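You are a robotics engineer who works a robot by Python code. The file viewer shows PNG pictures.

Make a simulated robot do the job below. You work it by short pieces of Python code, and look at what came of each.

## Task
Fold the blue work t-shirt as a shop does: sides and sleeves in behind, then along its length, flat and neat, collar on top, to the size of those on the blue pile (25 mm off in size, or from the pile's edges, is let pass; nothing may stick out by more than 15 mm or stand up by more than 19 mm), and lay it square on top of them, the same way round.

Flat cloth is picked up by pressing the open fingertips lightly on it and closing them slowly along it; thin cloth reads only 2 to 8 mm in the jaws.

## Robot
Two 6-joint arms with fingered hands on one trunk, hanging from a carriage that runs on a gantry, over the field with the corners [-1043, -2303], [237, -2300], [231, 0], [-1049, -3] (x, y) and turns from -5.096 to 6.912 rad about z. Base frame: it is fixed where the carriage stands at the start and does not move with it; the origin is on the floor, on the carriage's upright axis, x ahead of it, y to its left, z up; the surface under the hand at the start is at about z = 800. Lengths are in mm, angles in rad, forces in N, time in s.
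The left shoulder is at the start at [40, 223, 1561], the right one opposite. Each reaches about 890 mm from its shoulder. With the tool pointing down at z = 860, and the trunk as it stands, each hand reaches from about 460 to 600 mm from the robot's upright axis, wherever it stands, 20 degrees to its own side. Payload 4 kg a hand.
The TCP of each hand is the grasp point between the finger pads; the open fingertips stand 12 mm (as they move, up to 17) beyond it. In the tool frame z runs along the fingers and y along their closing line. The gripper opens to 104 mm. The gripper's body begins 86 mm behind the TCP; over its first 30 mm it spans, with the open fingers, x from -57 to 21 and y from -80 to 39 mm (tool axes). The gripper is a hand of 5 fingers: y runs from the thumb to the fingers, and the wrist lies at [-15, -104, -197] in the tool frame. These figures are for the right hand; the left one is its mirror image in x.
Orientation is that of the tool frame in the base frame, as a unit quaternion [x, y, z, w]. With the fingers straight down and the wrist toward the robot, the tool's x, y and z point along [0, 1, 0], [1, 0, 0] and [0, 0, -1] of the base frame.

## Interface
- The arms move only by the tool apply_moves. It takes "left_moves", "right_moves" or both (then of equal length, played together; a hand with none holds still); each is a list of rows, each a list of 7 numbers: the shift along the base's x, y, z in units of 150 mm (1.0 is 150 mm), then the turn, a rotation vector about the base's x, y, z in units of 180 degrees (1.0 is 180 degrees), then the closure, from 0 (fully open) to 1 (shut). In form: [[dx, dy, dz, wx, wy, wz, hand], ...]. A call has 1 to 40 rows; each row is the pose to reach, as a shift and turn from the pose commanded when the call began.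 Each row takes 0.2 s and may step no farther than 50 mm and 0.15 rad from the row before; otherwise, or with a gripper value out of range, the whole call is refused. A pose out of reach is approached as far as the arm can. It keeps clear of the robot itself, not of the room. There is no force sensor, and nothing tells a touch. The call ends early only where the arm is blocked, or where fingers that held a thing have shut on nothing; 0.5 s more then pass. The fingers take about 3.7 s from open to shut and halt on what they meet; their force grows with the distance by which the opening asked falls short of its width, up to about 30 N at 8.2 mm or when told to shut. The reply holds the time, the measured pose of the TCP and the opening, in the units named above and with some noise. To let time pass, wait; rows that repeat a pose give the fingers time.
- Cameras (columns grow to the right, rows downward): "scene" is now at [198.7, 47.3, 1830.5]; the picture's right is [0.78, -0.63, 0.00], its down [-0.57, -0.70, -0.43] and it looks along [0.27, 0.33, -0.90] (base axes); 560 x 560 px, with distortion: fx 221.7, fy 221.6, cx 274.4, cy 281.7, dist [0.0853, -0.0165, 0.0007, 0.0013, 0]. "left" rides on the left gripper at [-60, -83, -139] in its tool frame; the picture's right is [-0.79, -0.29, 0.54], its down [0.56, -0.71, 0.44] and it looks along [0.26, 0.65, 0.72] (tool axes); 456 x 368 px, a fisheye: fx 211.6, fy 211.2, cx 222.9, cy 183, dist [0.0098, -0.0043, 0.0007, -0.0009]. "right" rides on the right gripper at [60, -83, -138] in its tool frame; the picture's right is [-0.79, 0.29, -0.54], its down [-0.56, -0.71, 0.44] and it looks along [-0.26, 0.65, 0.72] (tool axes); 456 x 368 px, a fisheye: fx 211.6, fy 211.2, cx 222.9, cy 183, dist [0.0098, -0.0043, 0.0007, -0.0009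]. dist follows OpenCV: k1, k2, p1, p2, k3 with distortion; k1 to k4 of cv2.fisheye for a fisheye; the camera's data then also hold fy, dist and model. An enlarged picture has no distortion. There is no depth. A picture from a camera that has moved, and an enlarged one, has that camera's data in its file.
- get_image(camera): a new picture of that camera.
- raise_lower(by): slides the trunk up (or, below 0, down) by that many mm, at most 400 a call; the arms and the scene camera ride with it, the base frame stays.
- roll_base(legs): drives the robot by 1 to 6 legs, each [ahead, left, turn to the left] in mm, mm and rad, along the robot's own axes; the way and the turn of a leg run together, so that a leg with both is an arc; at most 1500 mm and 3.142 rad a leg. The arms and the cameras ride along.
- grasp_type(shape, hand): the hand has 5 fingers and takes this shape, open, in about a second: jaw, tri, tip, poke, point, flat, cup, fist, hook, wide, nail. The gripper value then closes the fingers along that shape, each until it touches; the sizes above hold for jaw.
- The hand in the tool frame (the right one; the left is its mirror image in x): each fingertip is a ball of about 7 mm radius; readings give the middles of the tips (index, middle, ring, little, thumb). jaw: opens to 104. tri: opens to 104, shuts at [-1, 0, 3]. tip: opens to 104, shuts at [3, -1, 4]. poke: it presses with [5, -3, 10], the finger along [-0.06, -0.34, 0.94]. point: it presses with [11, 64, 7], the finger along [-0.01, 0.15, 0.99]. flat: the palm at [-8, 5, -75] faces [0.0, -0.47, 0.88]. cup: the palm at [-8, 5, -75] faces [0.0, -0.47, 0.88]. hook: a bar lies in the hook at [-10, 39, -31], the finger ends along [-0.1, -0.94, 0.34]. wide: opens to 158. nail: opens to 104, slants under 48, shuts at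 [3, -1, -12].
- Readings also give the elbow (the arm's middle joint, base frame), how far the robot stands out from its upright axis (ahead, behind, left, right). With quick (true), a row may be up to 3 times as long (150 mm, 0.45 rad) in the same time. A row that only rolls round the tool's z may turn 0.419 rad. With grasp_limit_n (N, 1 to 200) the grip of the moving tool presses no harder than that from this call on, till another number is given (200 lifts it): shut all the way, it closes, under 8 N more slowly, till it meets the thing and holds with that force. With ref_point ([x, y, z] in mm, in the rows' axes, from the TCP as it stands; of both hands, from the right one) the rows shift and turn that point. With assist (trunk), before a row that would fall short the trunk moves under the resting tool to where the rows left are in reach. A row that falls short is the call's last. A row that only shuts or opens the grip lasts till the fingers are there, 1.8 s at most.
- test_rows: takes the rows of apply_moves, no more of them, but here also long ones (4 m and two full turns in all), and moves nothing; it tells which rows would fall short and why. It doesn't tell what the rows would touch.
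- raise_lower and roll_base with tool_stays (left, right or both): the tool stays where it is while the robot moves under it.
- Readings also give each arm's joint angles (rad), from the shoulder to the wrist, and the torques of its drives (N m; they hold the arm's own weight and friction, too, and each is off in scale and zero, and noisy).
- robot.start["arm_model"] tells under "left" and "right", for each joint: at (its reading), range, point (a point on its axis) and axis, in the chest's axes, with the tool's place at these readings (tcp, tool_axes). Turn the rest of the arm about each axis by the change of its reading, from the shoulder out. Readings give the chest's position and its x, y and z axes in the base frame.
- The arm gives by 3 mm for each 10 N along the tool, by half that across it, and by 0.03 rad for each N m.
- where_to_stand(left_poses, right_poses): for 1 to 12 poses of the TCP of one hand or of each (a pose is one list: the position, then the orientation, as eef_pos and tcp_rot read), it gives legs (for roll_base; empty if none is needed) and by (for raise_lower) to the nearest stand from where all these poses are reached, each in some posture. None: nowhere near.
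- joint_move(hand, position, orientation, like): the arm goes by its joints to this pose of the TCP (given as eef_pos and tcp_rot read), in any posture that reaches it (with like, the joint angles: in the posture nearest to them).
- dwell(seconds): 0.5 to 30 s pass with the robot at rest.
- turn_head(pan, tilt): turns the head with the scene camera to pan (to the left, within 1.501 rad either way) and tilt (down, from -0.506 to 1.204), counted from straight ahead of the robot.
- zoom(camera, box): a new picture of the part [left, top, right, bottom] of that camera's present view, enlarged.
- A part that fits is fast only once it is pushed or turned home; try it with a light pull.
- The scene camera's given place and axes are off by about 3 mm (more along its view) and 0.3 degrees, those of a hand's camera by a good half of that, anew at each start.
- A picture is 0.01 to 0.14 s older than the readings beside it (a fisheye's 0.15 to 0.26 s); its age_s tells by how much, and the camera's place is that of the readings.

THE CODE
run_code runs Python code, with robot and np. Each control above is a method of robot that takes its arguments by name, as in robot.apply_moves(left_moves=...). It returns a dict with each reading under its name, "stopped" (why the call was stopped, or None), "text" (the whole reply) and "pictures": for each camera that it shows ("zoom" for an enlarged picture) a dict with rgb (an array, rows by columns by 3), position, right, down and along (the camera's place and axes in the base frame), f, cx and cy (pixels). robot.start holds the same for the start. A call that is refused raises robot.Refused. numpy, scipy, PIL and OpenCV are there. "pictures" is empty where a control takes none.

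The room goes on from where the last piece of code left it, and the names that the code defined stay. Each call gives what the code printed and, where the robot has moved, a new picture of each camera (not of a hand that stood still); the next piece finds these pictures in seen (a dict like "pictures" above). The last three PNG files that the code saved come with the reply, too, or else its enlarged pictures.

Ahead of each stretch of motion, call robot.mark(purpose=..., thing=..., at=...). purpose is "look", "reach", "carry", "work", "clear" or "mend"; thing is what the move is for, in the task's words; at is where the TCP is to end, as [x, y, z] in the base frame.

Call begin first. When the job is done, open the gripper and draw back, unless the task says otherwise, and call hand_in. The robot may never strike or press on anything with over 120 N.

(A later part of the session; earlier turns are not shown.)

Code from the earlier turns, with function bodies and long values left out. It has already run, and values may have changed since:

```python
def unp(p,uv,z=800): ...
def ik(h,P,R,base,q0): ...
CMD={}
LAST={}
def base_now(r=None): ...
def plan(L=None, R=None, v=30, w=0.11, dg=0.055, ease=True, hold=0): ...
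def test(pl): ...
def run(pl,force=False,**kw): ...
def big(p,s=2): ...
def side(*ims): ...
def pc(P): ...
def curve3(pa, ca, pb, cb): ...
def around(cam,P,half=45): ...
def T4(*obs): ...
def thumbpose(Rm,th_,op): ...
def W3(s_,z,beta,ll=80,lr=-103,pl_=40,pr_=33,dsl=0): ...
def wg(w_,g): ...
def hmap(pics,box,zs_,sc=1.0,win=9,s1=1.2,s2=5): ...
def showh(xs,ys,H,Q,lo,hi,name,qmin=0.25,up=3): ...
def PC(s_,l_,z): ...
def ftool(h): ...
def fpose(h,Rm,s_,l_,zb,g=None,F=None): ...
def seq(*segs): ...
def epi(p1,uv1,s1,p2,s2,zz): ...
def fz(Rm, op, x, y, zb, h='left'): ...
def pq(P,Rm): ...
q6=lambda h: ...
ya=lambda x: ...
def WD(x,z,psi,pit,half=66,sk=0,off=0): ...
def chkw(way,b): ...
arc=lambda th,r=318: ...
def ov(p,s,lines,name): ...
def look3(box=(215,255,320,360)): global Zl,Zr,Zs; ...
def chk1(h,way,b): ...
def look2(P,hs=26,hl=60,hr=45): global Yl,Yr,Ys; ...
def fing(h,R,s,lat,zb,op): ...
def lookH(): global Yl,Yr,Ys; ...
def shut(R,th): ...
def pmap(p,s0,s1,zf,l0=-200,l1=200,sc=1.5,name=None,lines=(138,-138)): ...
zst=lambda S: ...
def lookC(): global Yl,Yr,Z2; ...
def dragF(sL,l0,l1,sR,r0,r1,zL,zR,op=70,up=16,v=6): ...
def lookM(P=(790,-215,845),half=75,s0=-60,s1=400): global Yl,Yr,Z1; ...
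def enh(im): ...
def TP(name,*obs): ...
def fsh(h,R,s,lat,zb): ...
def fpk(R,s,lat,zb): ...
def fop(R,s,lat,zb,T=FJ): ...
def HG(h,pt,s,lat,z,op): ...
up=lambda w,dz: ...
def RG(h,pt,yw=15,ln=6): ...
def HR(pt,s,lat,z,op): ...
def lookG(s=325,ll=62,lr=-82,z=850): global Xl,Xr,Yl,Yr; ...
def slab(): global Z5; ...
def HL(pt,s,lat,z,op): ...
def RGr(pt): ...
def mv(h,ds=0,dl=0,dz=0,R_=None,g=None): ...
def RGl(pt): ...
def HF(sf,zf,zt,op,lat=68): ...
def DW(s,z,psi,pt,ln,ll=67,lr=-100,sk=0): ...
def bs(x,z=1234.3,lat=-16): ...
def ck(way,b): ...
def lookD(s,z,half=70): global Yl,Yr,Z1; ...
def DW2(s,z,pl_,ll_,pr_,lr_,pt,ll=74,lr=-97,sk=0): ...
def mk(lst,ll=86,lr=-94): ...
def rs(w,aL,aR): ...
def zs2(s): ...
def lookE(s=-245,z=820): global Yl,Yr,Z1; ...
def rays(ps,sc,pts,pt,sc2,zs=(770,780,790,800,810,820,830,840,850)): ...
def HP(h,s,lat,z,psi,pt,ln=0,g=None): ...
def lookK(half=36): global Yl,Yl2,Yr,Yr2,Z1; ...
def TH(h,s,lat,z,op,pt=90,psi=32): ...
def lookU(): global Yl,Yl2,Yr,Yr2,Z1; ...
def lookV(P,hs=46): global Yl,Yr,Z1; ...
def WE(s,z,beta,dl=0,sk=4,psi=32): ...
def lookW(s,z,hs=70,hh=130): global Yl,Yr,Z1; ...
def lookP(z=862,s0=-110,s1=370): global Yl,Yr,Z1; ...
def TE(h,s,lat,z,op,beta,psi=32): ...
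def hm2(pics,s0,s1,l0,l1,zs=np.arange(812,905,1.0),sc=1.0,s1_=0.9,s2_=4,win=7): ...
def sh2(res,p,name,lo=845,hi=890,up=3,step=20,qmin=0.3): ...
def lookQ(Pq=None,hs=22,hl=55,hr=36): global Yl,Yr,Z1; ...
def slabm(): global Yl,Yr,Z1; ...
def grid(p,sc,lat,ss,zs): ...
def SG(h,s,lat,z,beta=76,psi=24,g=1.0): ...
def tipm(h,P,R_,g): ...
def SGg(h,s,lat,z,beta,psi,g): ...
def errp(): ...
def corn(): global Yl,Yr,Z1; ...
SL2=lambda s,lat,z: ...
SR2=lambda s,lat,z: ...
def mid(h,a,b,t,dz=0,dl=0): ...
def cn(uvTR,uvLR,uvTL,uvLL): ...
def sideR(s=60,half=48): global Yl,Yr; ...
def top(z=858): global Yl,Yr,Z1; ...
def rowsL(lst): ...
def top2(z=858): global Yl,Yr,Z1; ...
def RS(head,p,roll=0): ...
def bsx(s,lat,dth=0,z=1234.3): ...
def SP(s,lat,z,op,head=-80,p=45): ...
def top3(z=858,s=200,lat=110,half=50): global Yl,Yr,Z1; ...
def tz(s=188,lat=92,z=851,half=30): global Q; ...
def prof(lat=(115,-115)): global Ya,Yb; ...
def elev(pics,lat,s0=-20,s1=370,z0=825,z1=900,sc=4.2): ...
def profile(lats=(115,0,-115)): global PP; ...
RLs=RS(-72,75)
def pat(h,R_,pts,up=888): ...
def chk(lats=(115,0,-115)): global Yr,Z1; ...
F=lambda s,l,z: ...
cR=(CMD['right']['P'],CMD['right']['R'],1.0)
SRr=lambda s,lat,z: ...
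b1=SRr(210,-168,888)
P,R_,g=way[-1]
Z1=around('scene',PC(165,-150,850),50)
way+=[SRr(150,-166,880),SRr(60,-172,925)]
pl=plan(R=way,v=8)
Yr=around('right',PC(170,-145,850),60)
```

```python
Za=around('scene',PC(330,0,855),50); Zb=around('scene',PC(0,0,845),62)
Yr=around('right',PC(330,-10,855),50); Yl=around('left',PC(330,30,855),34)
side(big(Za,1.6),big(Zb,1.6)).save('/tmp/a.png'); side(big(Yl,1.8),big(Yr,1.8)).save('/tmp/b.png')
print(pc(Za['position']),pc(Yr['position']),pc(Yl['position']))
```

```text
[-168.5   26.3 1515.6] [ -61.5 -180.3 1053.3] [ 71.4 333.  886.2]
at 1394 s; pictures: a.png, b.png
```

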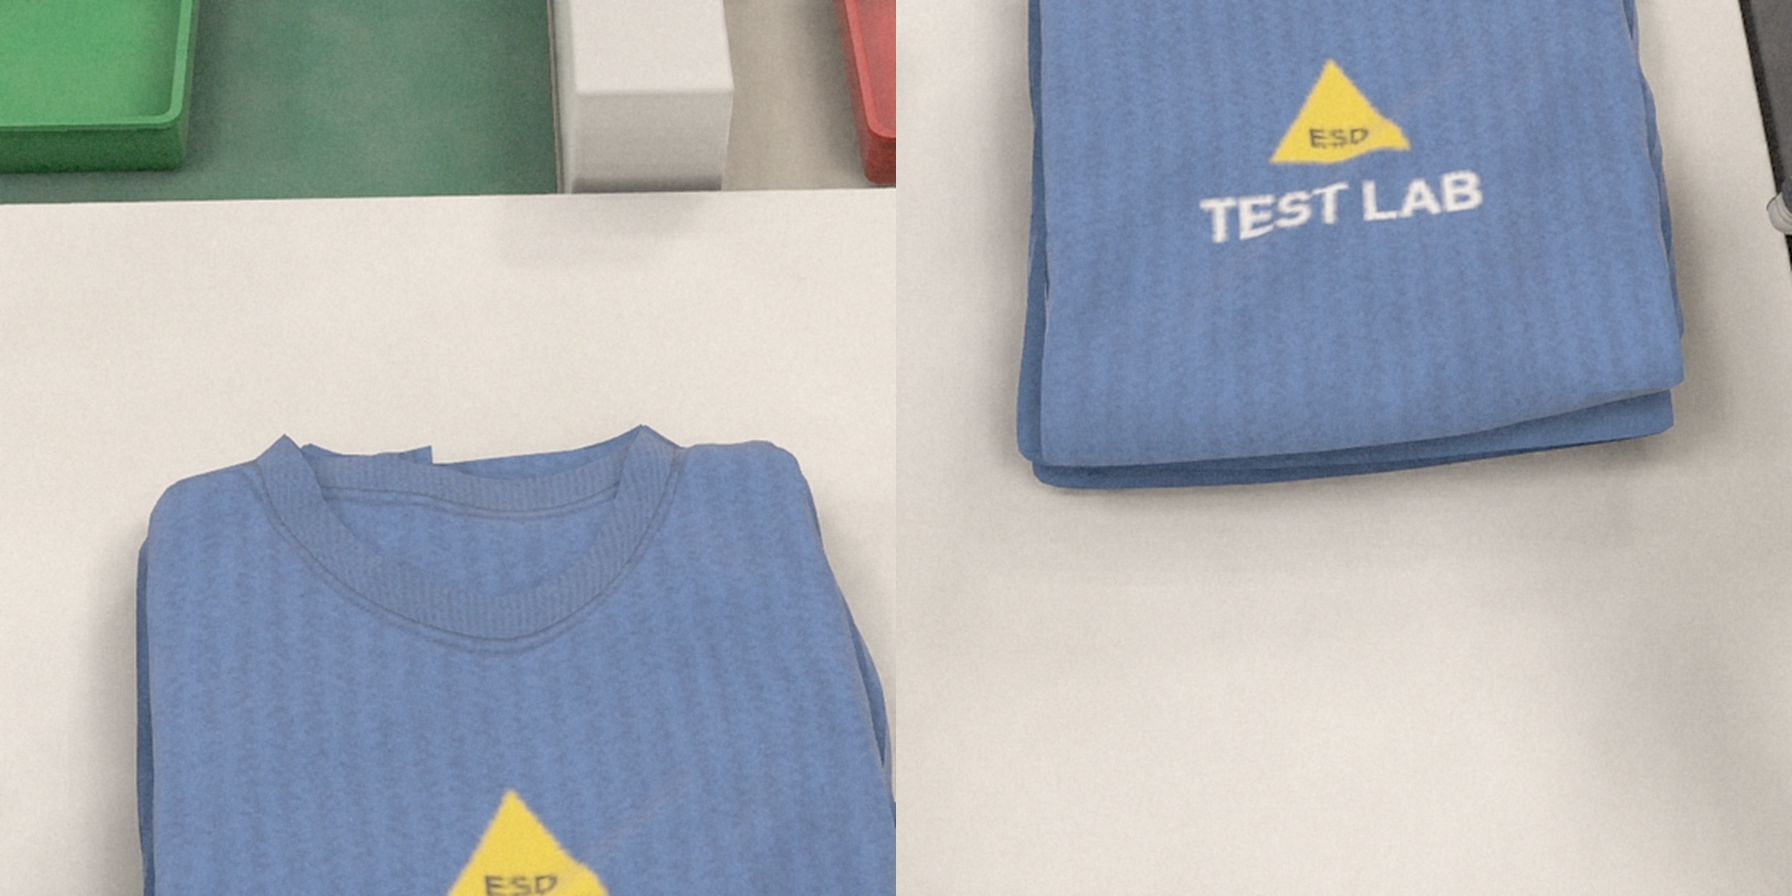

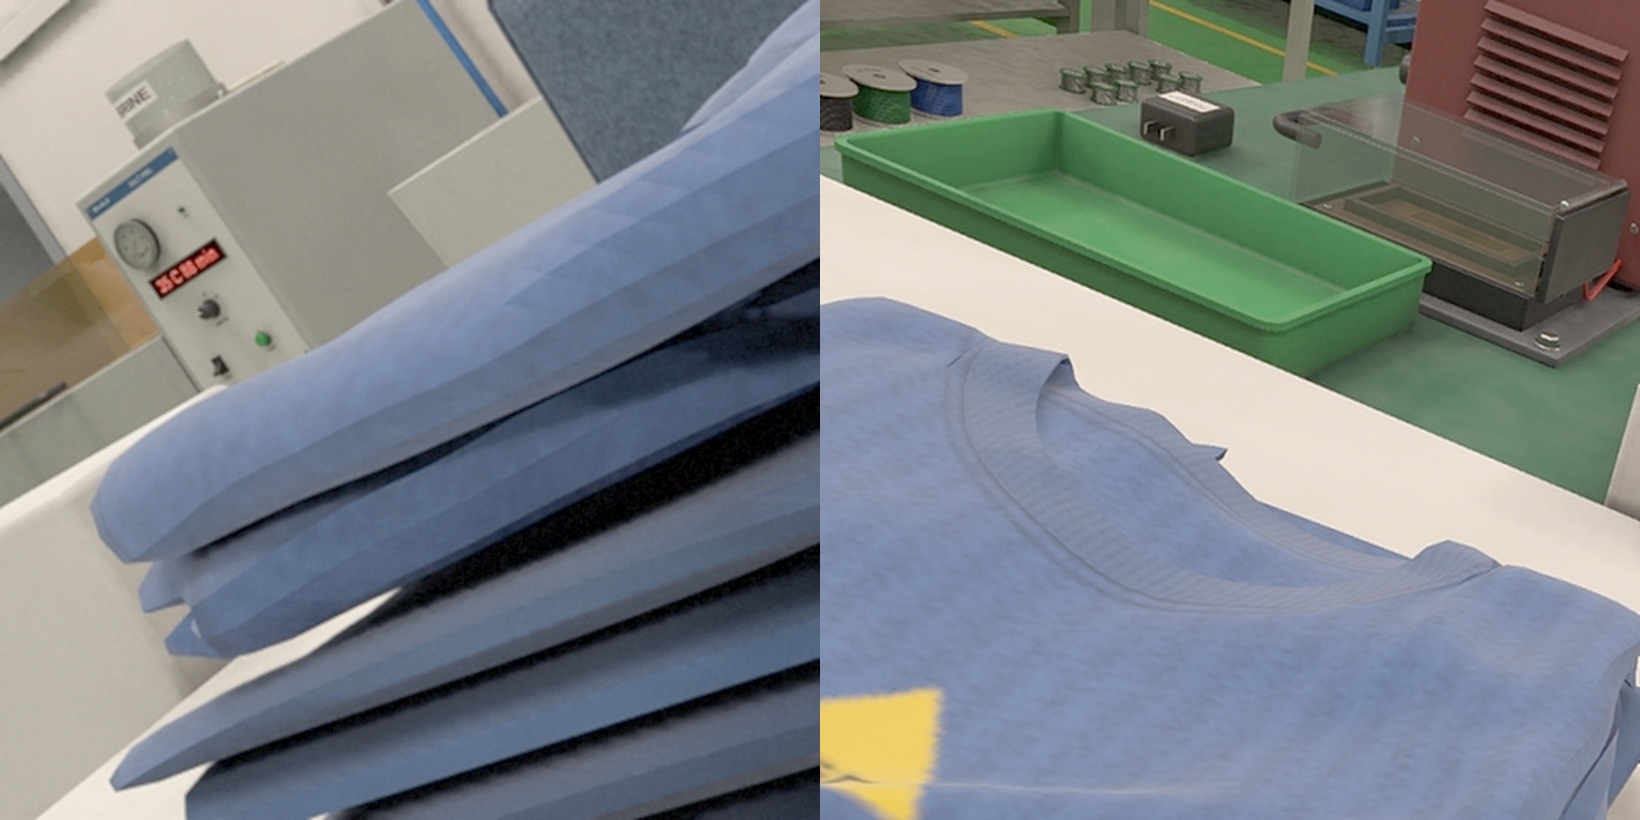

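```python
TP('left tip',(Za,(285,435),1.6),(Yr,(1067-820,354),1.8))
TP('right tip',(Za,(640,429),1.6),(Yr,(1449-820,541),1.8))
TP('hem tail',(Za,(431,446),1.6),(Yr,(1226-820,449),1.8))
TP('left seam',(Za,(255,461),1.6),(Yr,(980-820,332),1.8))
TP('right seam',(Za,(682,448),1.6),(Yr,(1500-820,567),1.8))
for nm,u,zs in(('slab right tip',(643,425),(832,836)),('slab left tip?',(310,444),(832,836,850)),('slab back collar',(520,457),(832,838))): print(nm,[pc(unp(Za,np.array(u)/1.6,z)).tolist() for z in zs])
for nm,u,zs in(('fold mid',(1330,447),(848,853)),('fold left',(1100,466),(848,853)),('fold right',(1660,387),(848,853)),('slab near mid',(1330,466),(828,832)),('slab near right',(1672,428),(830,)),('slab near left',(1018,448),(832,))): print(nm,[pc(unp(Zb,(np.array(u)-[896,0])/1.6,z)).tolist() for z in zs])
```

```text
left tip base [ 938.  -131.7  861.4] pile [340.1  68.  861.4] e 3.3
right tip base [ 934.1 -274.6  860.5] pile [325.5 -74.2 860.5] e 12.3
hem tail base [ 936.1 -191.6  854.3] pile [333.7   8.4 854.3] e 3.7
left seam base [ 916.1 -120.   869.7] pile [319.1  81.3 869.7] e 7.7
right seam base [ 925.  -292.9  862.1] pile [315.  -91.8 862.1] e 8.1
slab right tip [[355.0, -86.2, 832.0], [351.9, -85.6, 836.0]]
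slab left tip? [[358.9, 58.0, 832.0], [355.9, 57.8, 836.0], [345.1, 57.2, 850.0]]
slab back collar [[343.0, -31.3, 832.0], [338.5, -30.8, 838.0]]
fold mid [[4.7, 7.3, 848.0], [3.4, 7.5, 853.0]]
fold left [[6.6, 98.9, 848.0], [5.2, 98.3, 853.0]]
fold right [[14.9, -129.0, 848.0], [13.5, -127.8, 853.0]]
slab near mid [[2.5, 7.5, 828.0], [1.5, 7.6, 832.0]]
slab near right [[2.9, -134.5, 830.0]]
slab near left [[21.2, 133.9, 832.0]]
at 1394 s; pictures: none, as the robot has not moved
```

```python
FL=lambda s,l,z: fsh('left',RLs,s,l,z)
cL=(CMD['left']['P'],CMD['left']['R'],1.0); cR=(CMD['right']['P'],CMD['right']['R'],1.0)
bL=FL(245,103,896); bR=F(245,-123,896)
wayL=[mid('left',cL,bL,0.55,26,0),bL,FL(245,103,882)]
wayR=[mid('right',cR,bR,0.55,22,0),bR,F(245,-123,882)]
pl=plan(L=wayL,R=wayR,v=14,w=0.08); print(test(pl),len(pl['left']))
for i in range(0,len(pl['right']),3):
    P,R_,g=pl['right'][i]; print(i,pc(tipm('left',*pl['left'][i])[1]),pc(tipm('right',P,R_,g)[1]),'b3',pc(P+R_@np.array([-57,-80,-86.])),'wr',pc(P+R_@np.array([-15,-104,-197.])))
b=tuple(base_now())
for h,w_ in(('left',FL(275,103,851)),('right',F(275,-123,851))):
    q,e,pp=ik(h,w_[0],w_[1],b,[0.8,0,1,0.8,-1.4,-1.1]); print(h,e,np.round(q,2),'wrist',pc(pp[4]))
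Zs=around('scene',PC(300,-330,900),60); big(Zs,1.5).save('/tmp/a.png')
```

```text
['every row is in reach'] 17
0 [227.7 231.3 894. ] [  68.5 -184.6  921.1] b3 [ -24.7 -269.3  966.1] wr [ -74.3 -275.4 1076.4]
3 [231.8 202.8 912.9] [ 107.9 -171.3  929. ] b3 [  32.3 -271.5  975.1] wr [ -21.6 -282.1 1082.9]
6 [235.9 174.3 922.4] [ 146.8 -157.6  931.7] b3 [  91.7 -269.1  980.8] wr [  34.6 -285.1 1086.4]
9 [239.7 146.1 921.6] [ 185.1 -143.7  930.8] b3 [ 152.1 -261.6  984.6] wr [  93.4 -283.6 1088.2]
12 [243.4 118.3 915.2] [ 222.6 -129.7  921.7] b3 [ 212.1 -248.8  981.7] wr [ 153.2 -277.2 1083.5]
15 [245.7 101.  895.1] [ 245.8 -121.   894.8] b3 [ 249.2 -238.1  959.2] wr [ 190.8 -270.5 1060.2]
left 0.03447334495703325 [ 0.82 -0.08  0.99  0.78 -1.45 -1.16] wrist [ 231.   254.4 1022.9]
right 0.014143949447779339 [ 0.79  0.07  1.05  0.89 -1.48 -1.15] wrist [ 220.6 -270.9 1022.9]
at 1394 s; pictures: scene, a.png
```

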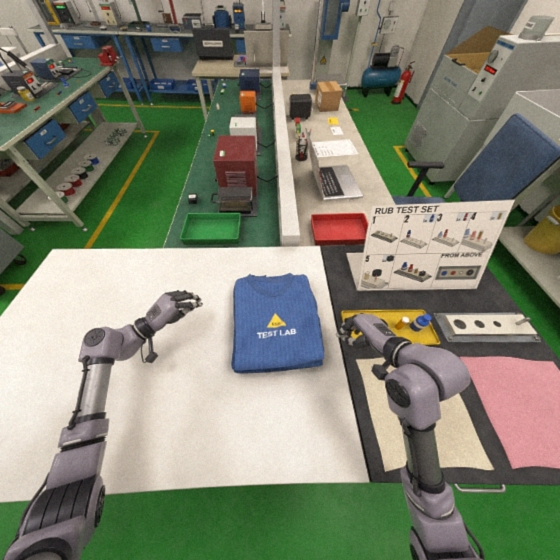

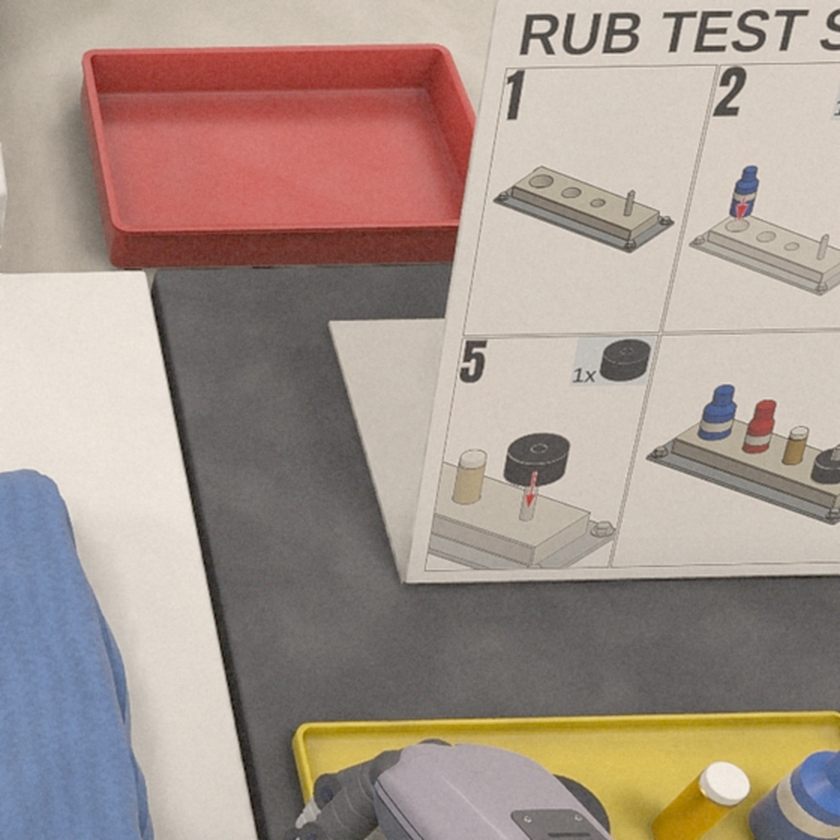

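```python
robot.mark(purpose='work',thing='blue work t-shirt (draw its upper half out to the pile\'s length)',at=[float(x) for x in F(270,-123,851)[0]])
run(pl); T0={h:np.array(LAST[h+'_joint torques']) for h in('left','right')}; errp()
run(plan(L=[FL(245,103,851)],R=[F(245,-123,851)],v=6,hold=1)); errp()
def top4():
    global Z1,Yl,Yr
    Z1=around('scene',PC(165,0,850),100)
    side(big(Z1,1.7),pmap(Z1,-60,400,860,sc=2.0)).save('/tmp/a.png')
    Yl=around('left',PC(200,110,850),120); Yr=around('right',PC(200,-130,850),120)
    side(big(Yl,1.8),big(Yr,1.8)).save('/tmp/b.png')
top4()
```

```text
left err s,lat,z [-0.6 -0.4  0.2] tips [[229.0, 102.0, 888.0], [245.0, 100.0, 887.0], [239.0, 110.0, 890.0]] dtq [0. 0. 0. 0. 0. 0. 0.]
right err s,lat,z [-1.9 -0.  -0.2] tips [[227.0, -122.0, 887.0], [244.0, -121.0, 886.0], [236.0, -129.0, 889.0]] dtq [0. 0. 0. 0. 0. 0. 0.]
left err s,lat,z [ 0.3 -0.4  0.6] tips [[226.0, 115.0, 859.0], [247.0, 97.0, 856.0], [241.0, 102.0, 864.0]] dtq [-1.33 -0.15 -0.02 -0.95 -0.4  -0.18 -0.01]
right err s,lat,z [-1.2  0.   0.4] tips [[224.0, -133.0, 859.0], [246.0, -117.0, 856.0], [240.0, -122.0, 863.0]] dtq [-0.04 -0.32 -0.27  0.48 -0.06 -0.03 -0.13]
at 1403 s; pictures: scene, right, left, a.png, b.png
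```

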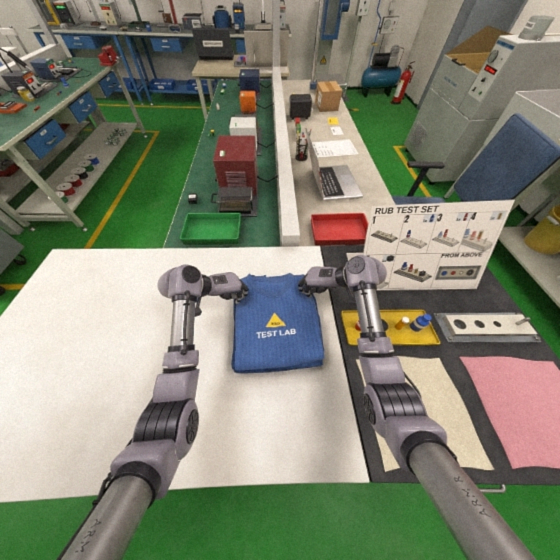

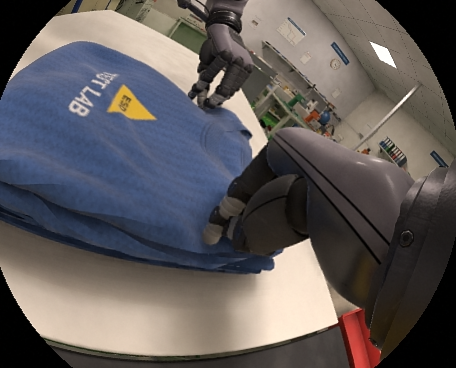

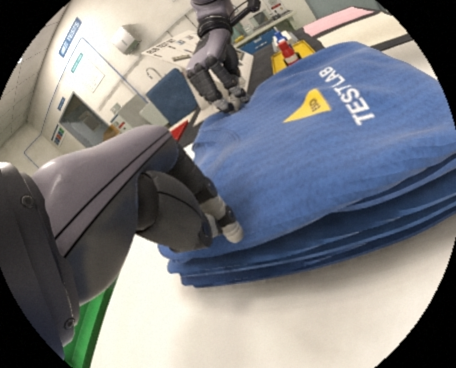

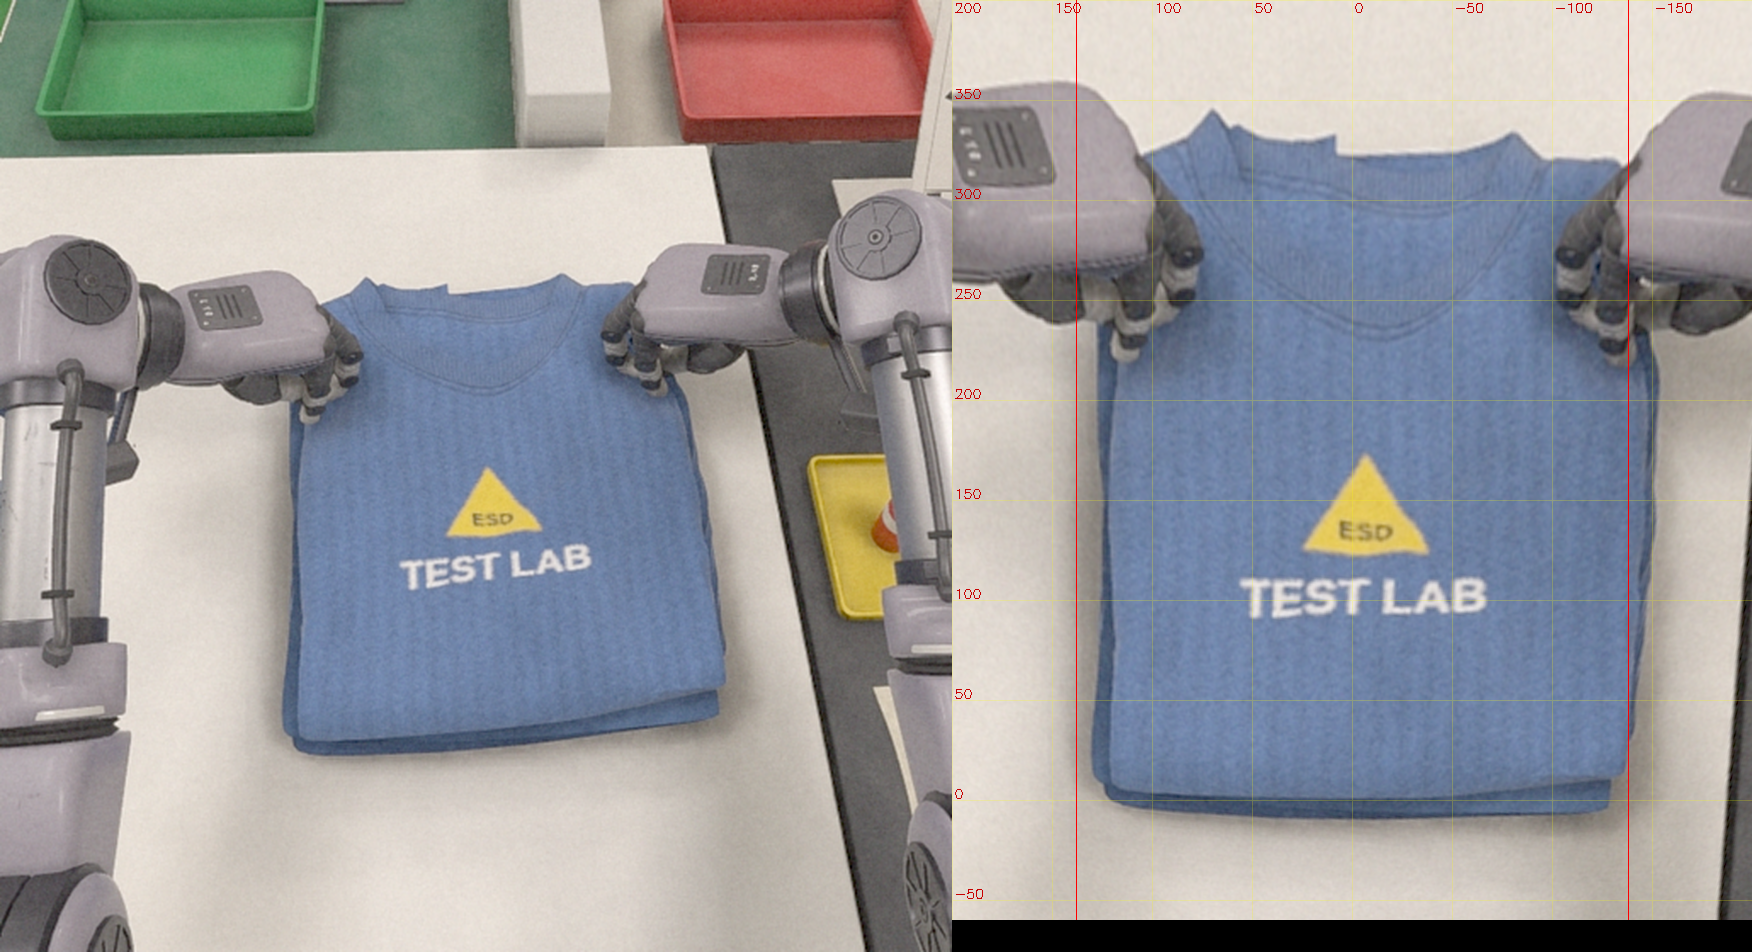

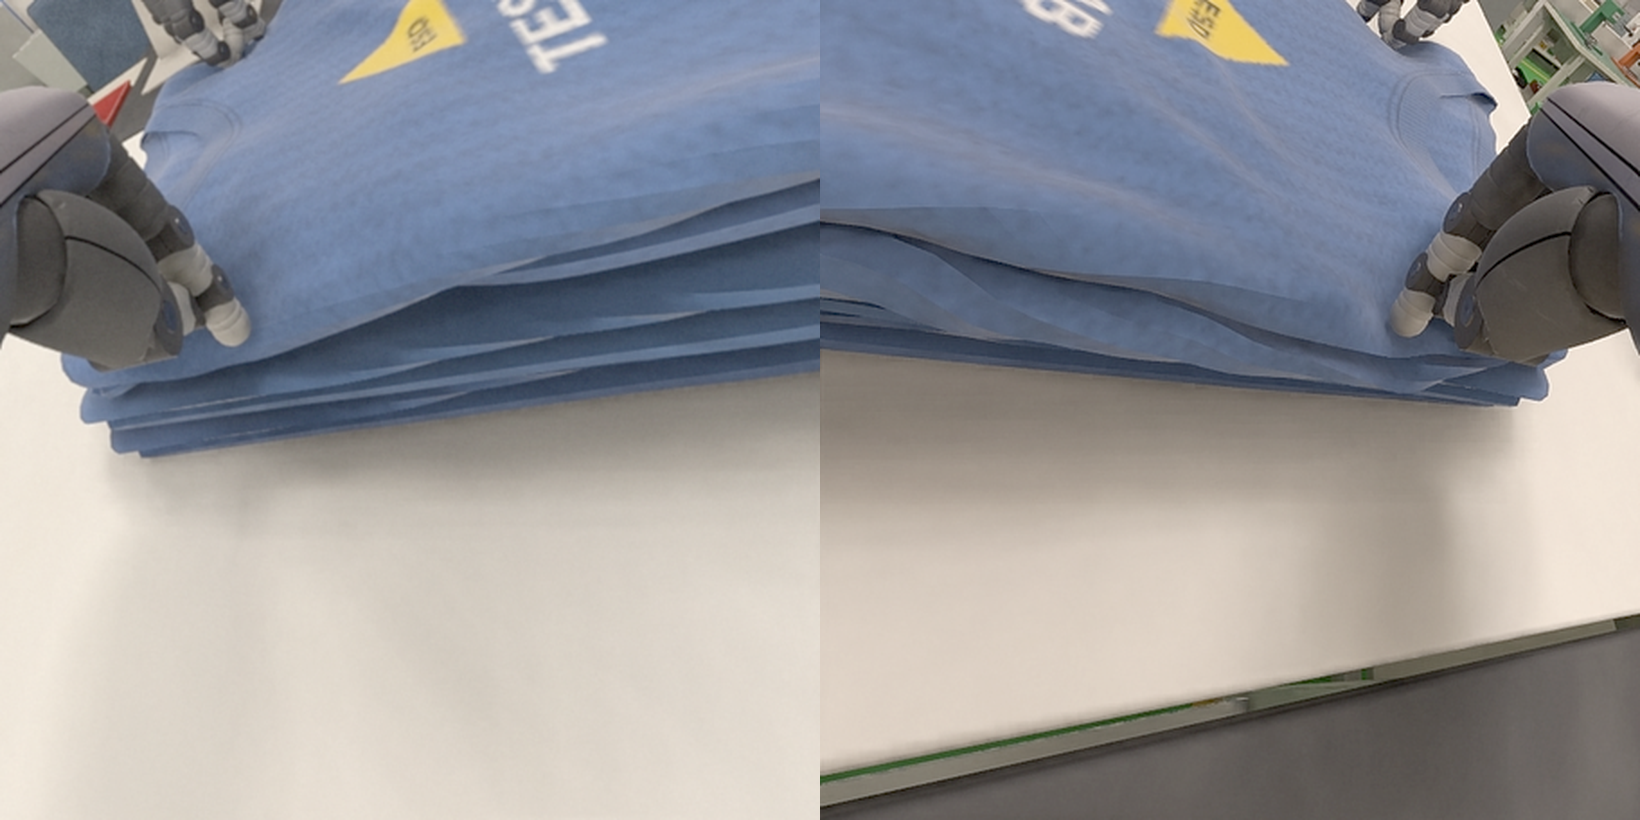

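```python
errp()
top4()
```

```text
left err s,lat,z [ 0.3 -0.4  0.6] tips [[226.0, 115.0, 859.0], [247.0, 97.0, 856.0], [241.0, 102.0, 864.0]] dtq [-1.33 -0.15 -0.02 -0.95 -0.4  -0.18 -0.01]
right err s,lat,z [-1.2  0.   0.4] tips [[224.0, -133.0, 859.0], [246.0, -117.0, 856.0], [240.0, -122.0, 863.0]] dtq [-0.04 -0.32 -0.27  0.48 -0.06 -0.03 -0.13]
at 1407 s; pictures: a.png, b.png
```

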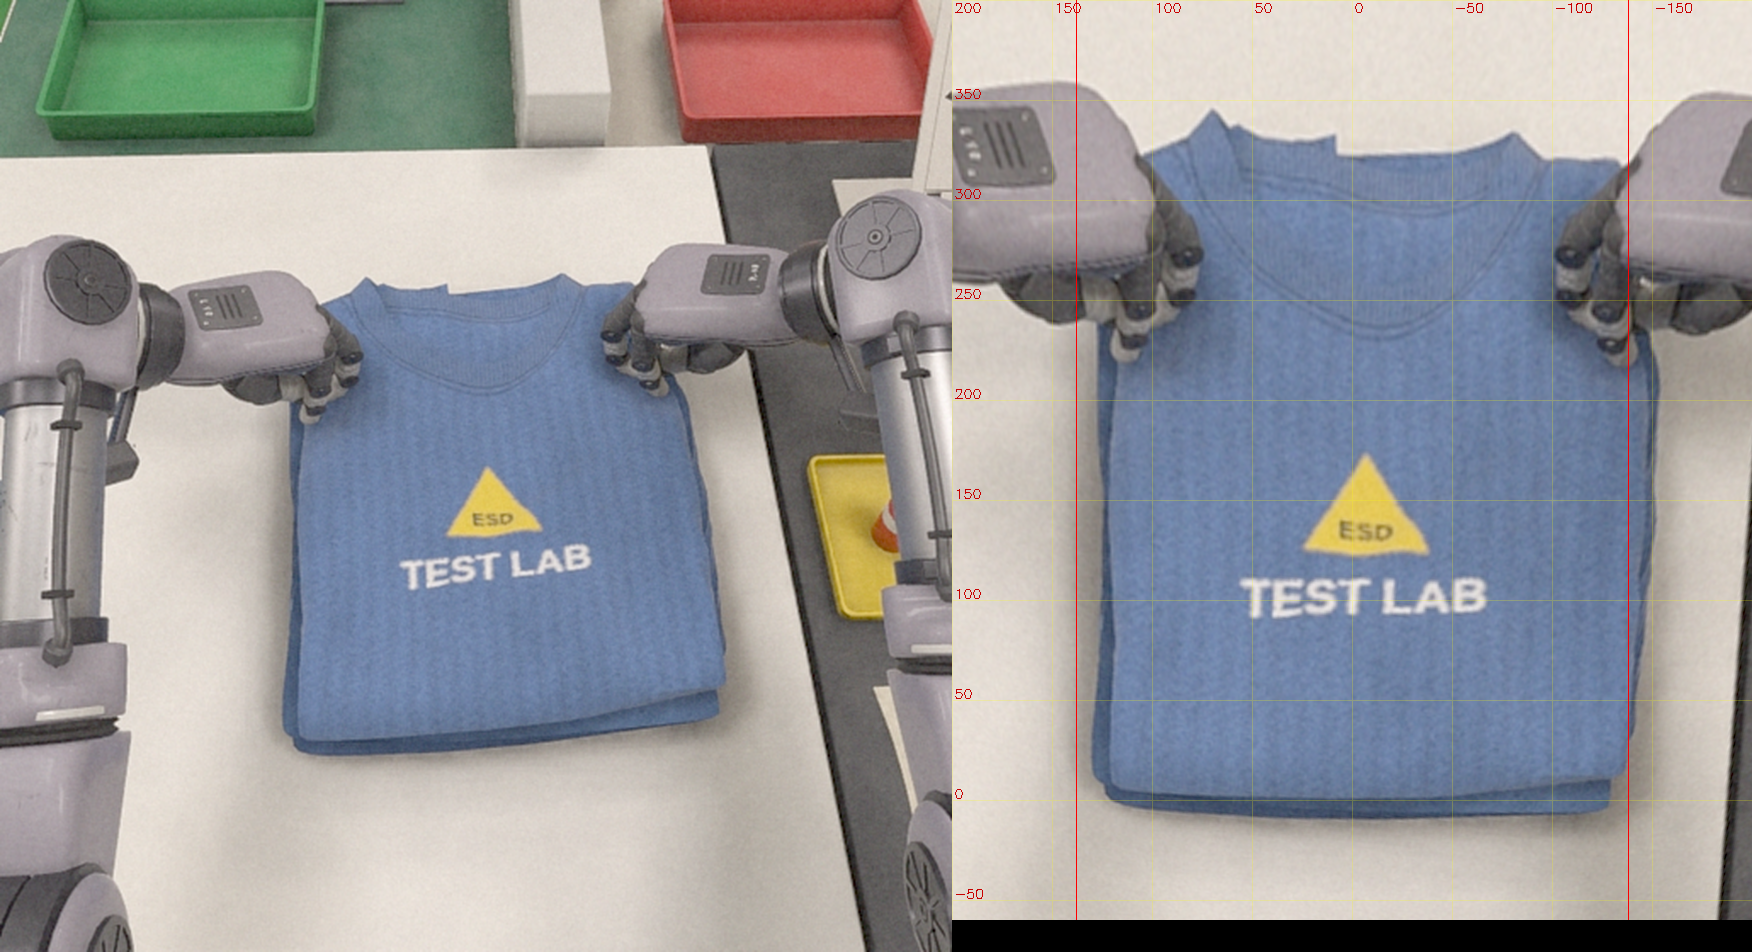

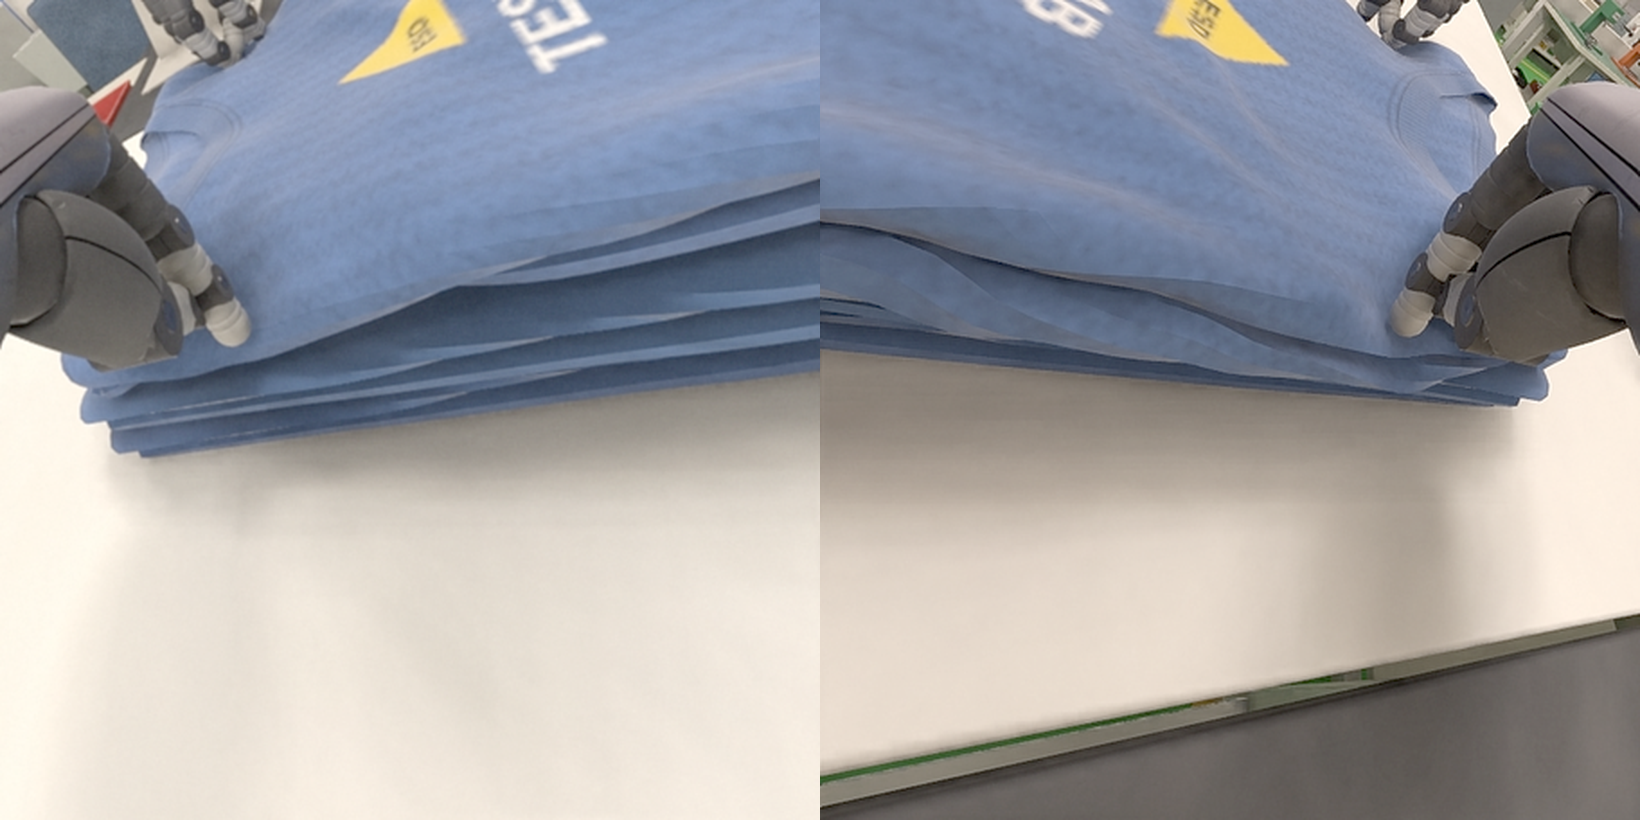

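```python
robot.mark(purpose='work',thing='blue work t-shirt: draw upper half out to the pile length',at=[float(x) for x in FL(257,103,849.3)[0]])
run(plan(L=[FL(246,103,849.3),FL(257,103,849.3)],R=[F(246,-123,849.3),F(257,-123,849.3)],v=3))
errp(); top4()
```

```text
left err s,lat,z [-1.  -0.5  0.8] tips [[237.0, 115.0, 857.0], [257.0, 97.0, 854.0], [252.0, 102.0, 862.0]] dtq [ 0.11  0.08  0.13 -1.64 -0.59  0.37 -0.17]
right err s,lat,z [-2.2 -0.   0.1] tips [[235.0, -135.0, 857.0], [257.0, -117.0, 854.0], [252.0, -121.0, 862.0]] dtq [-0.06 -0.07 -0.05  0.43 -0.07 -0.05 -0.03]
at 1411 s; pictures: scene, right, left, a.png, b.png
```

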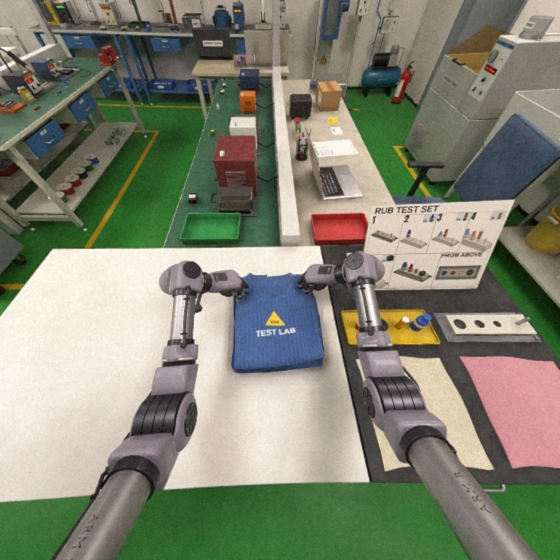

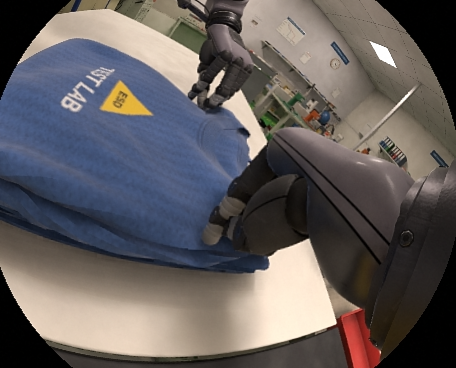

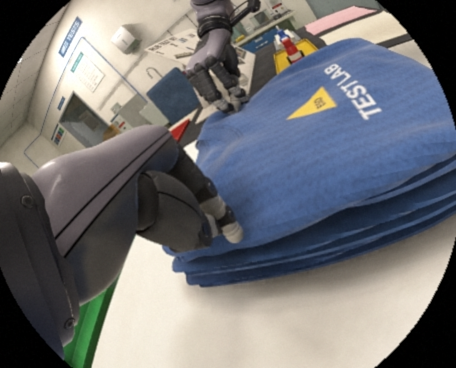

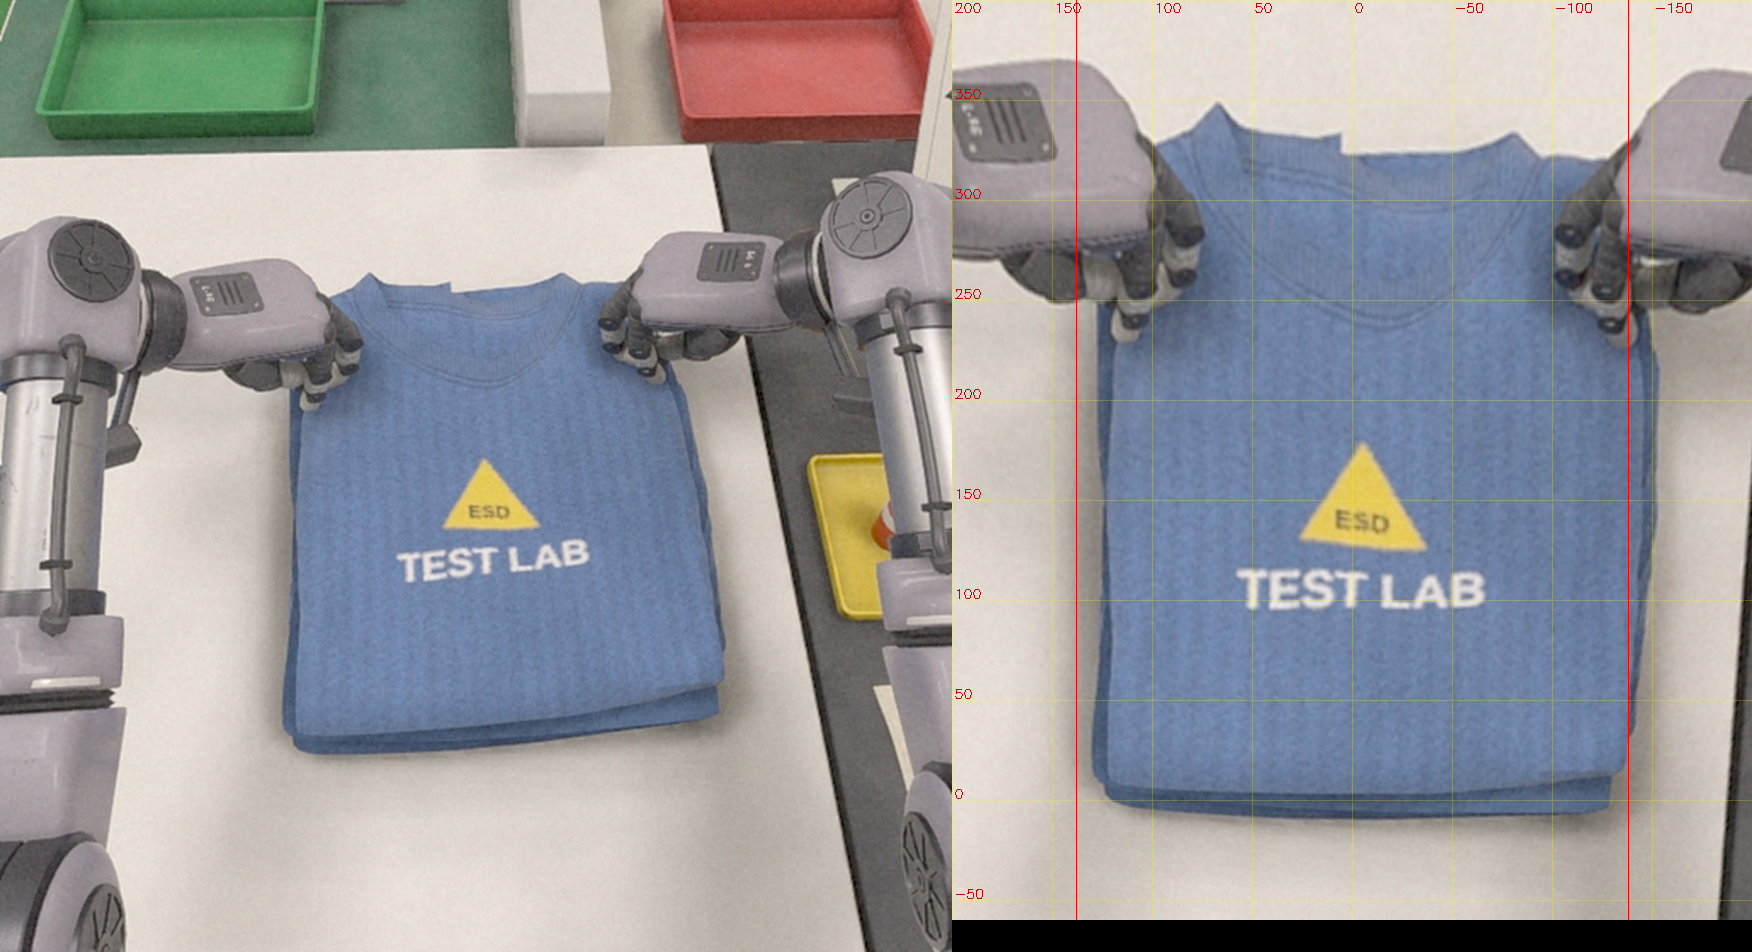

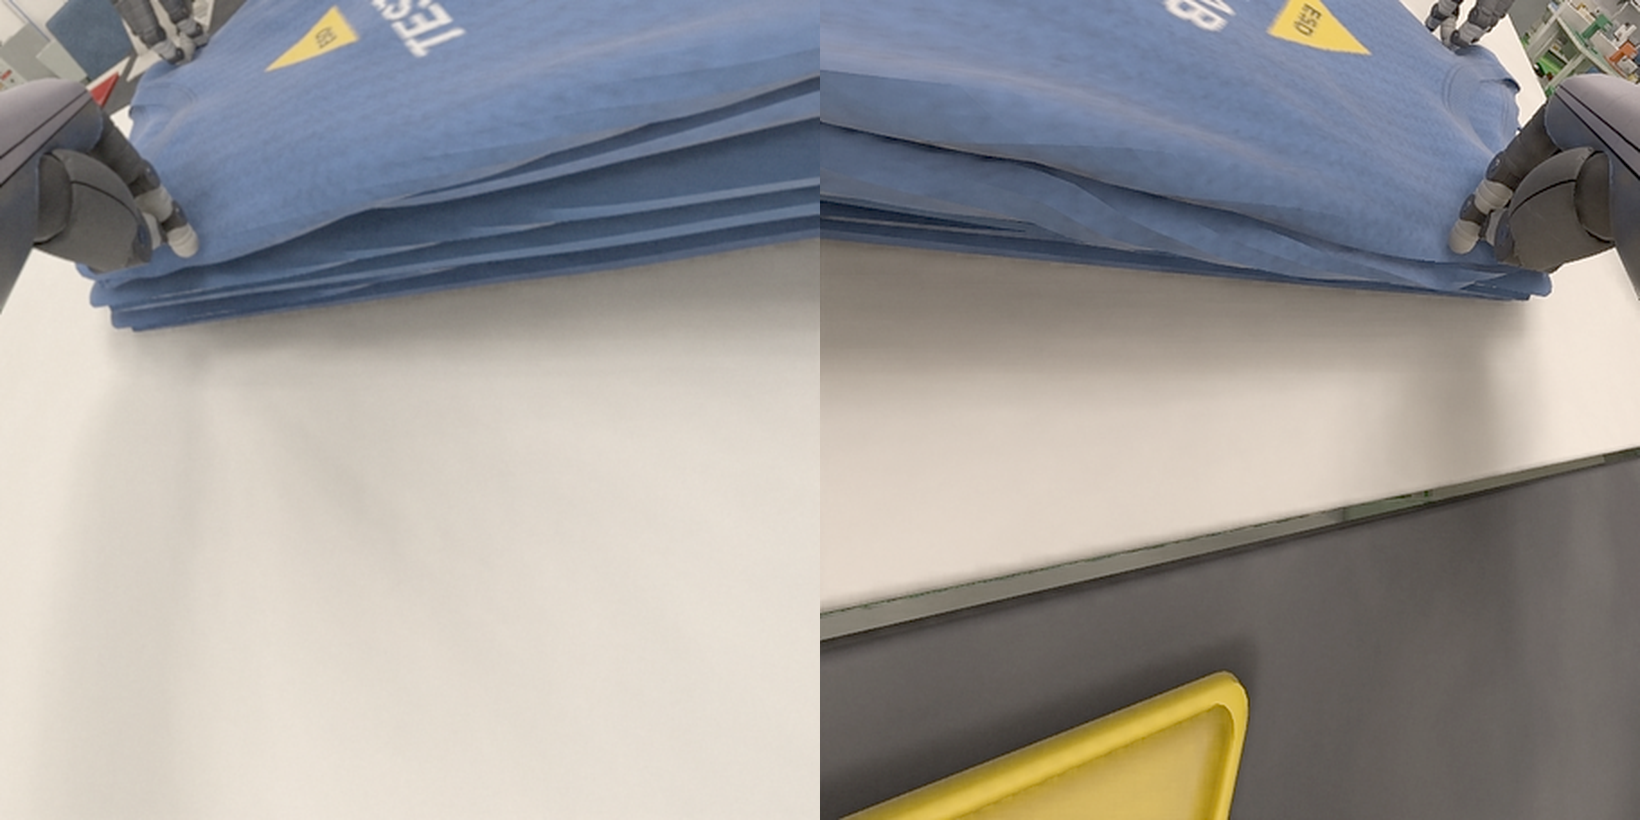

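```python
run(plan(L=[FL(257.5,103,849.3),FL(264,103,849.3)],R=[F(257.5,-123,847.6),F(268,-123,847.6)],v=3))
errp(); top4()
```

```text
left err s,lat,z [-0.5 -0.9  0.6] tips [[245.0, 115.0, 857.0], [265.0, 97.0, 854.0], [259.0, 101.0, 862.0]] dtq [ 0.28  0.31  0.08 -1.46 -0.38  0.19 -0.15]
right err s,lat,z [-1.9 -0.3  0.8] tips [[246.0, -135.0, 856.0], [268.0, -117.0, 853.0], [263.0, -122.0, 861.0]] dtq [-0.04  1.    0.84 -0.55 -0.3   0.09 -0.3 ]
at 1417 s; pictures: scene, right, left, a.png, b.png
```

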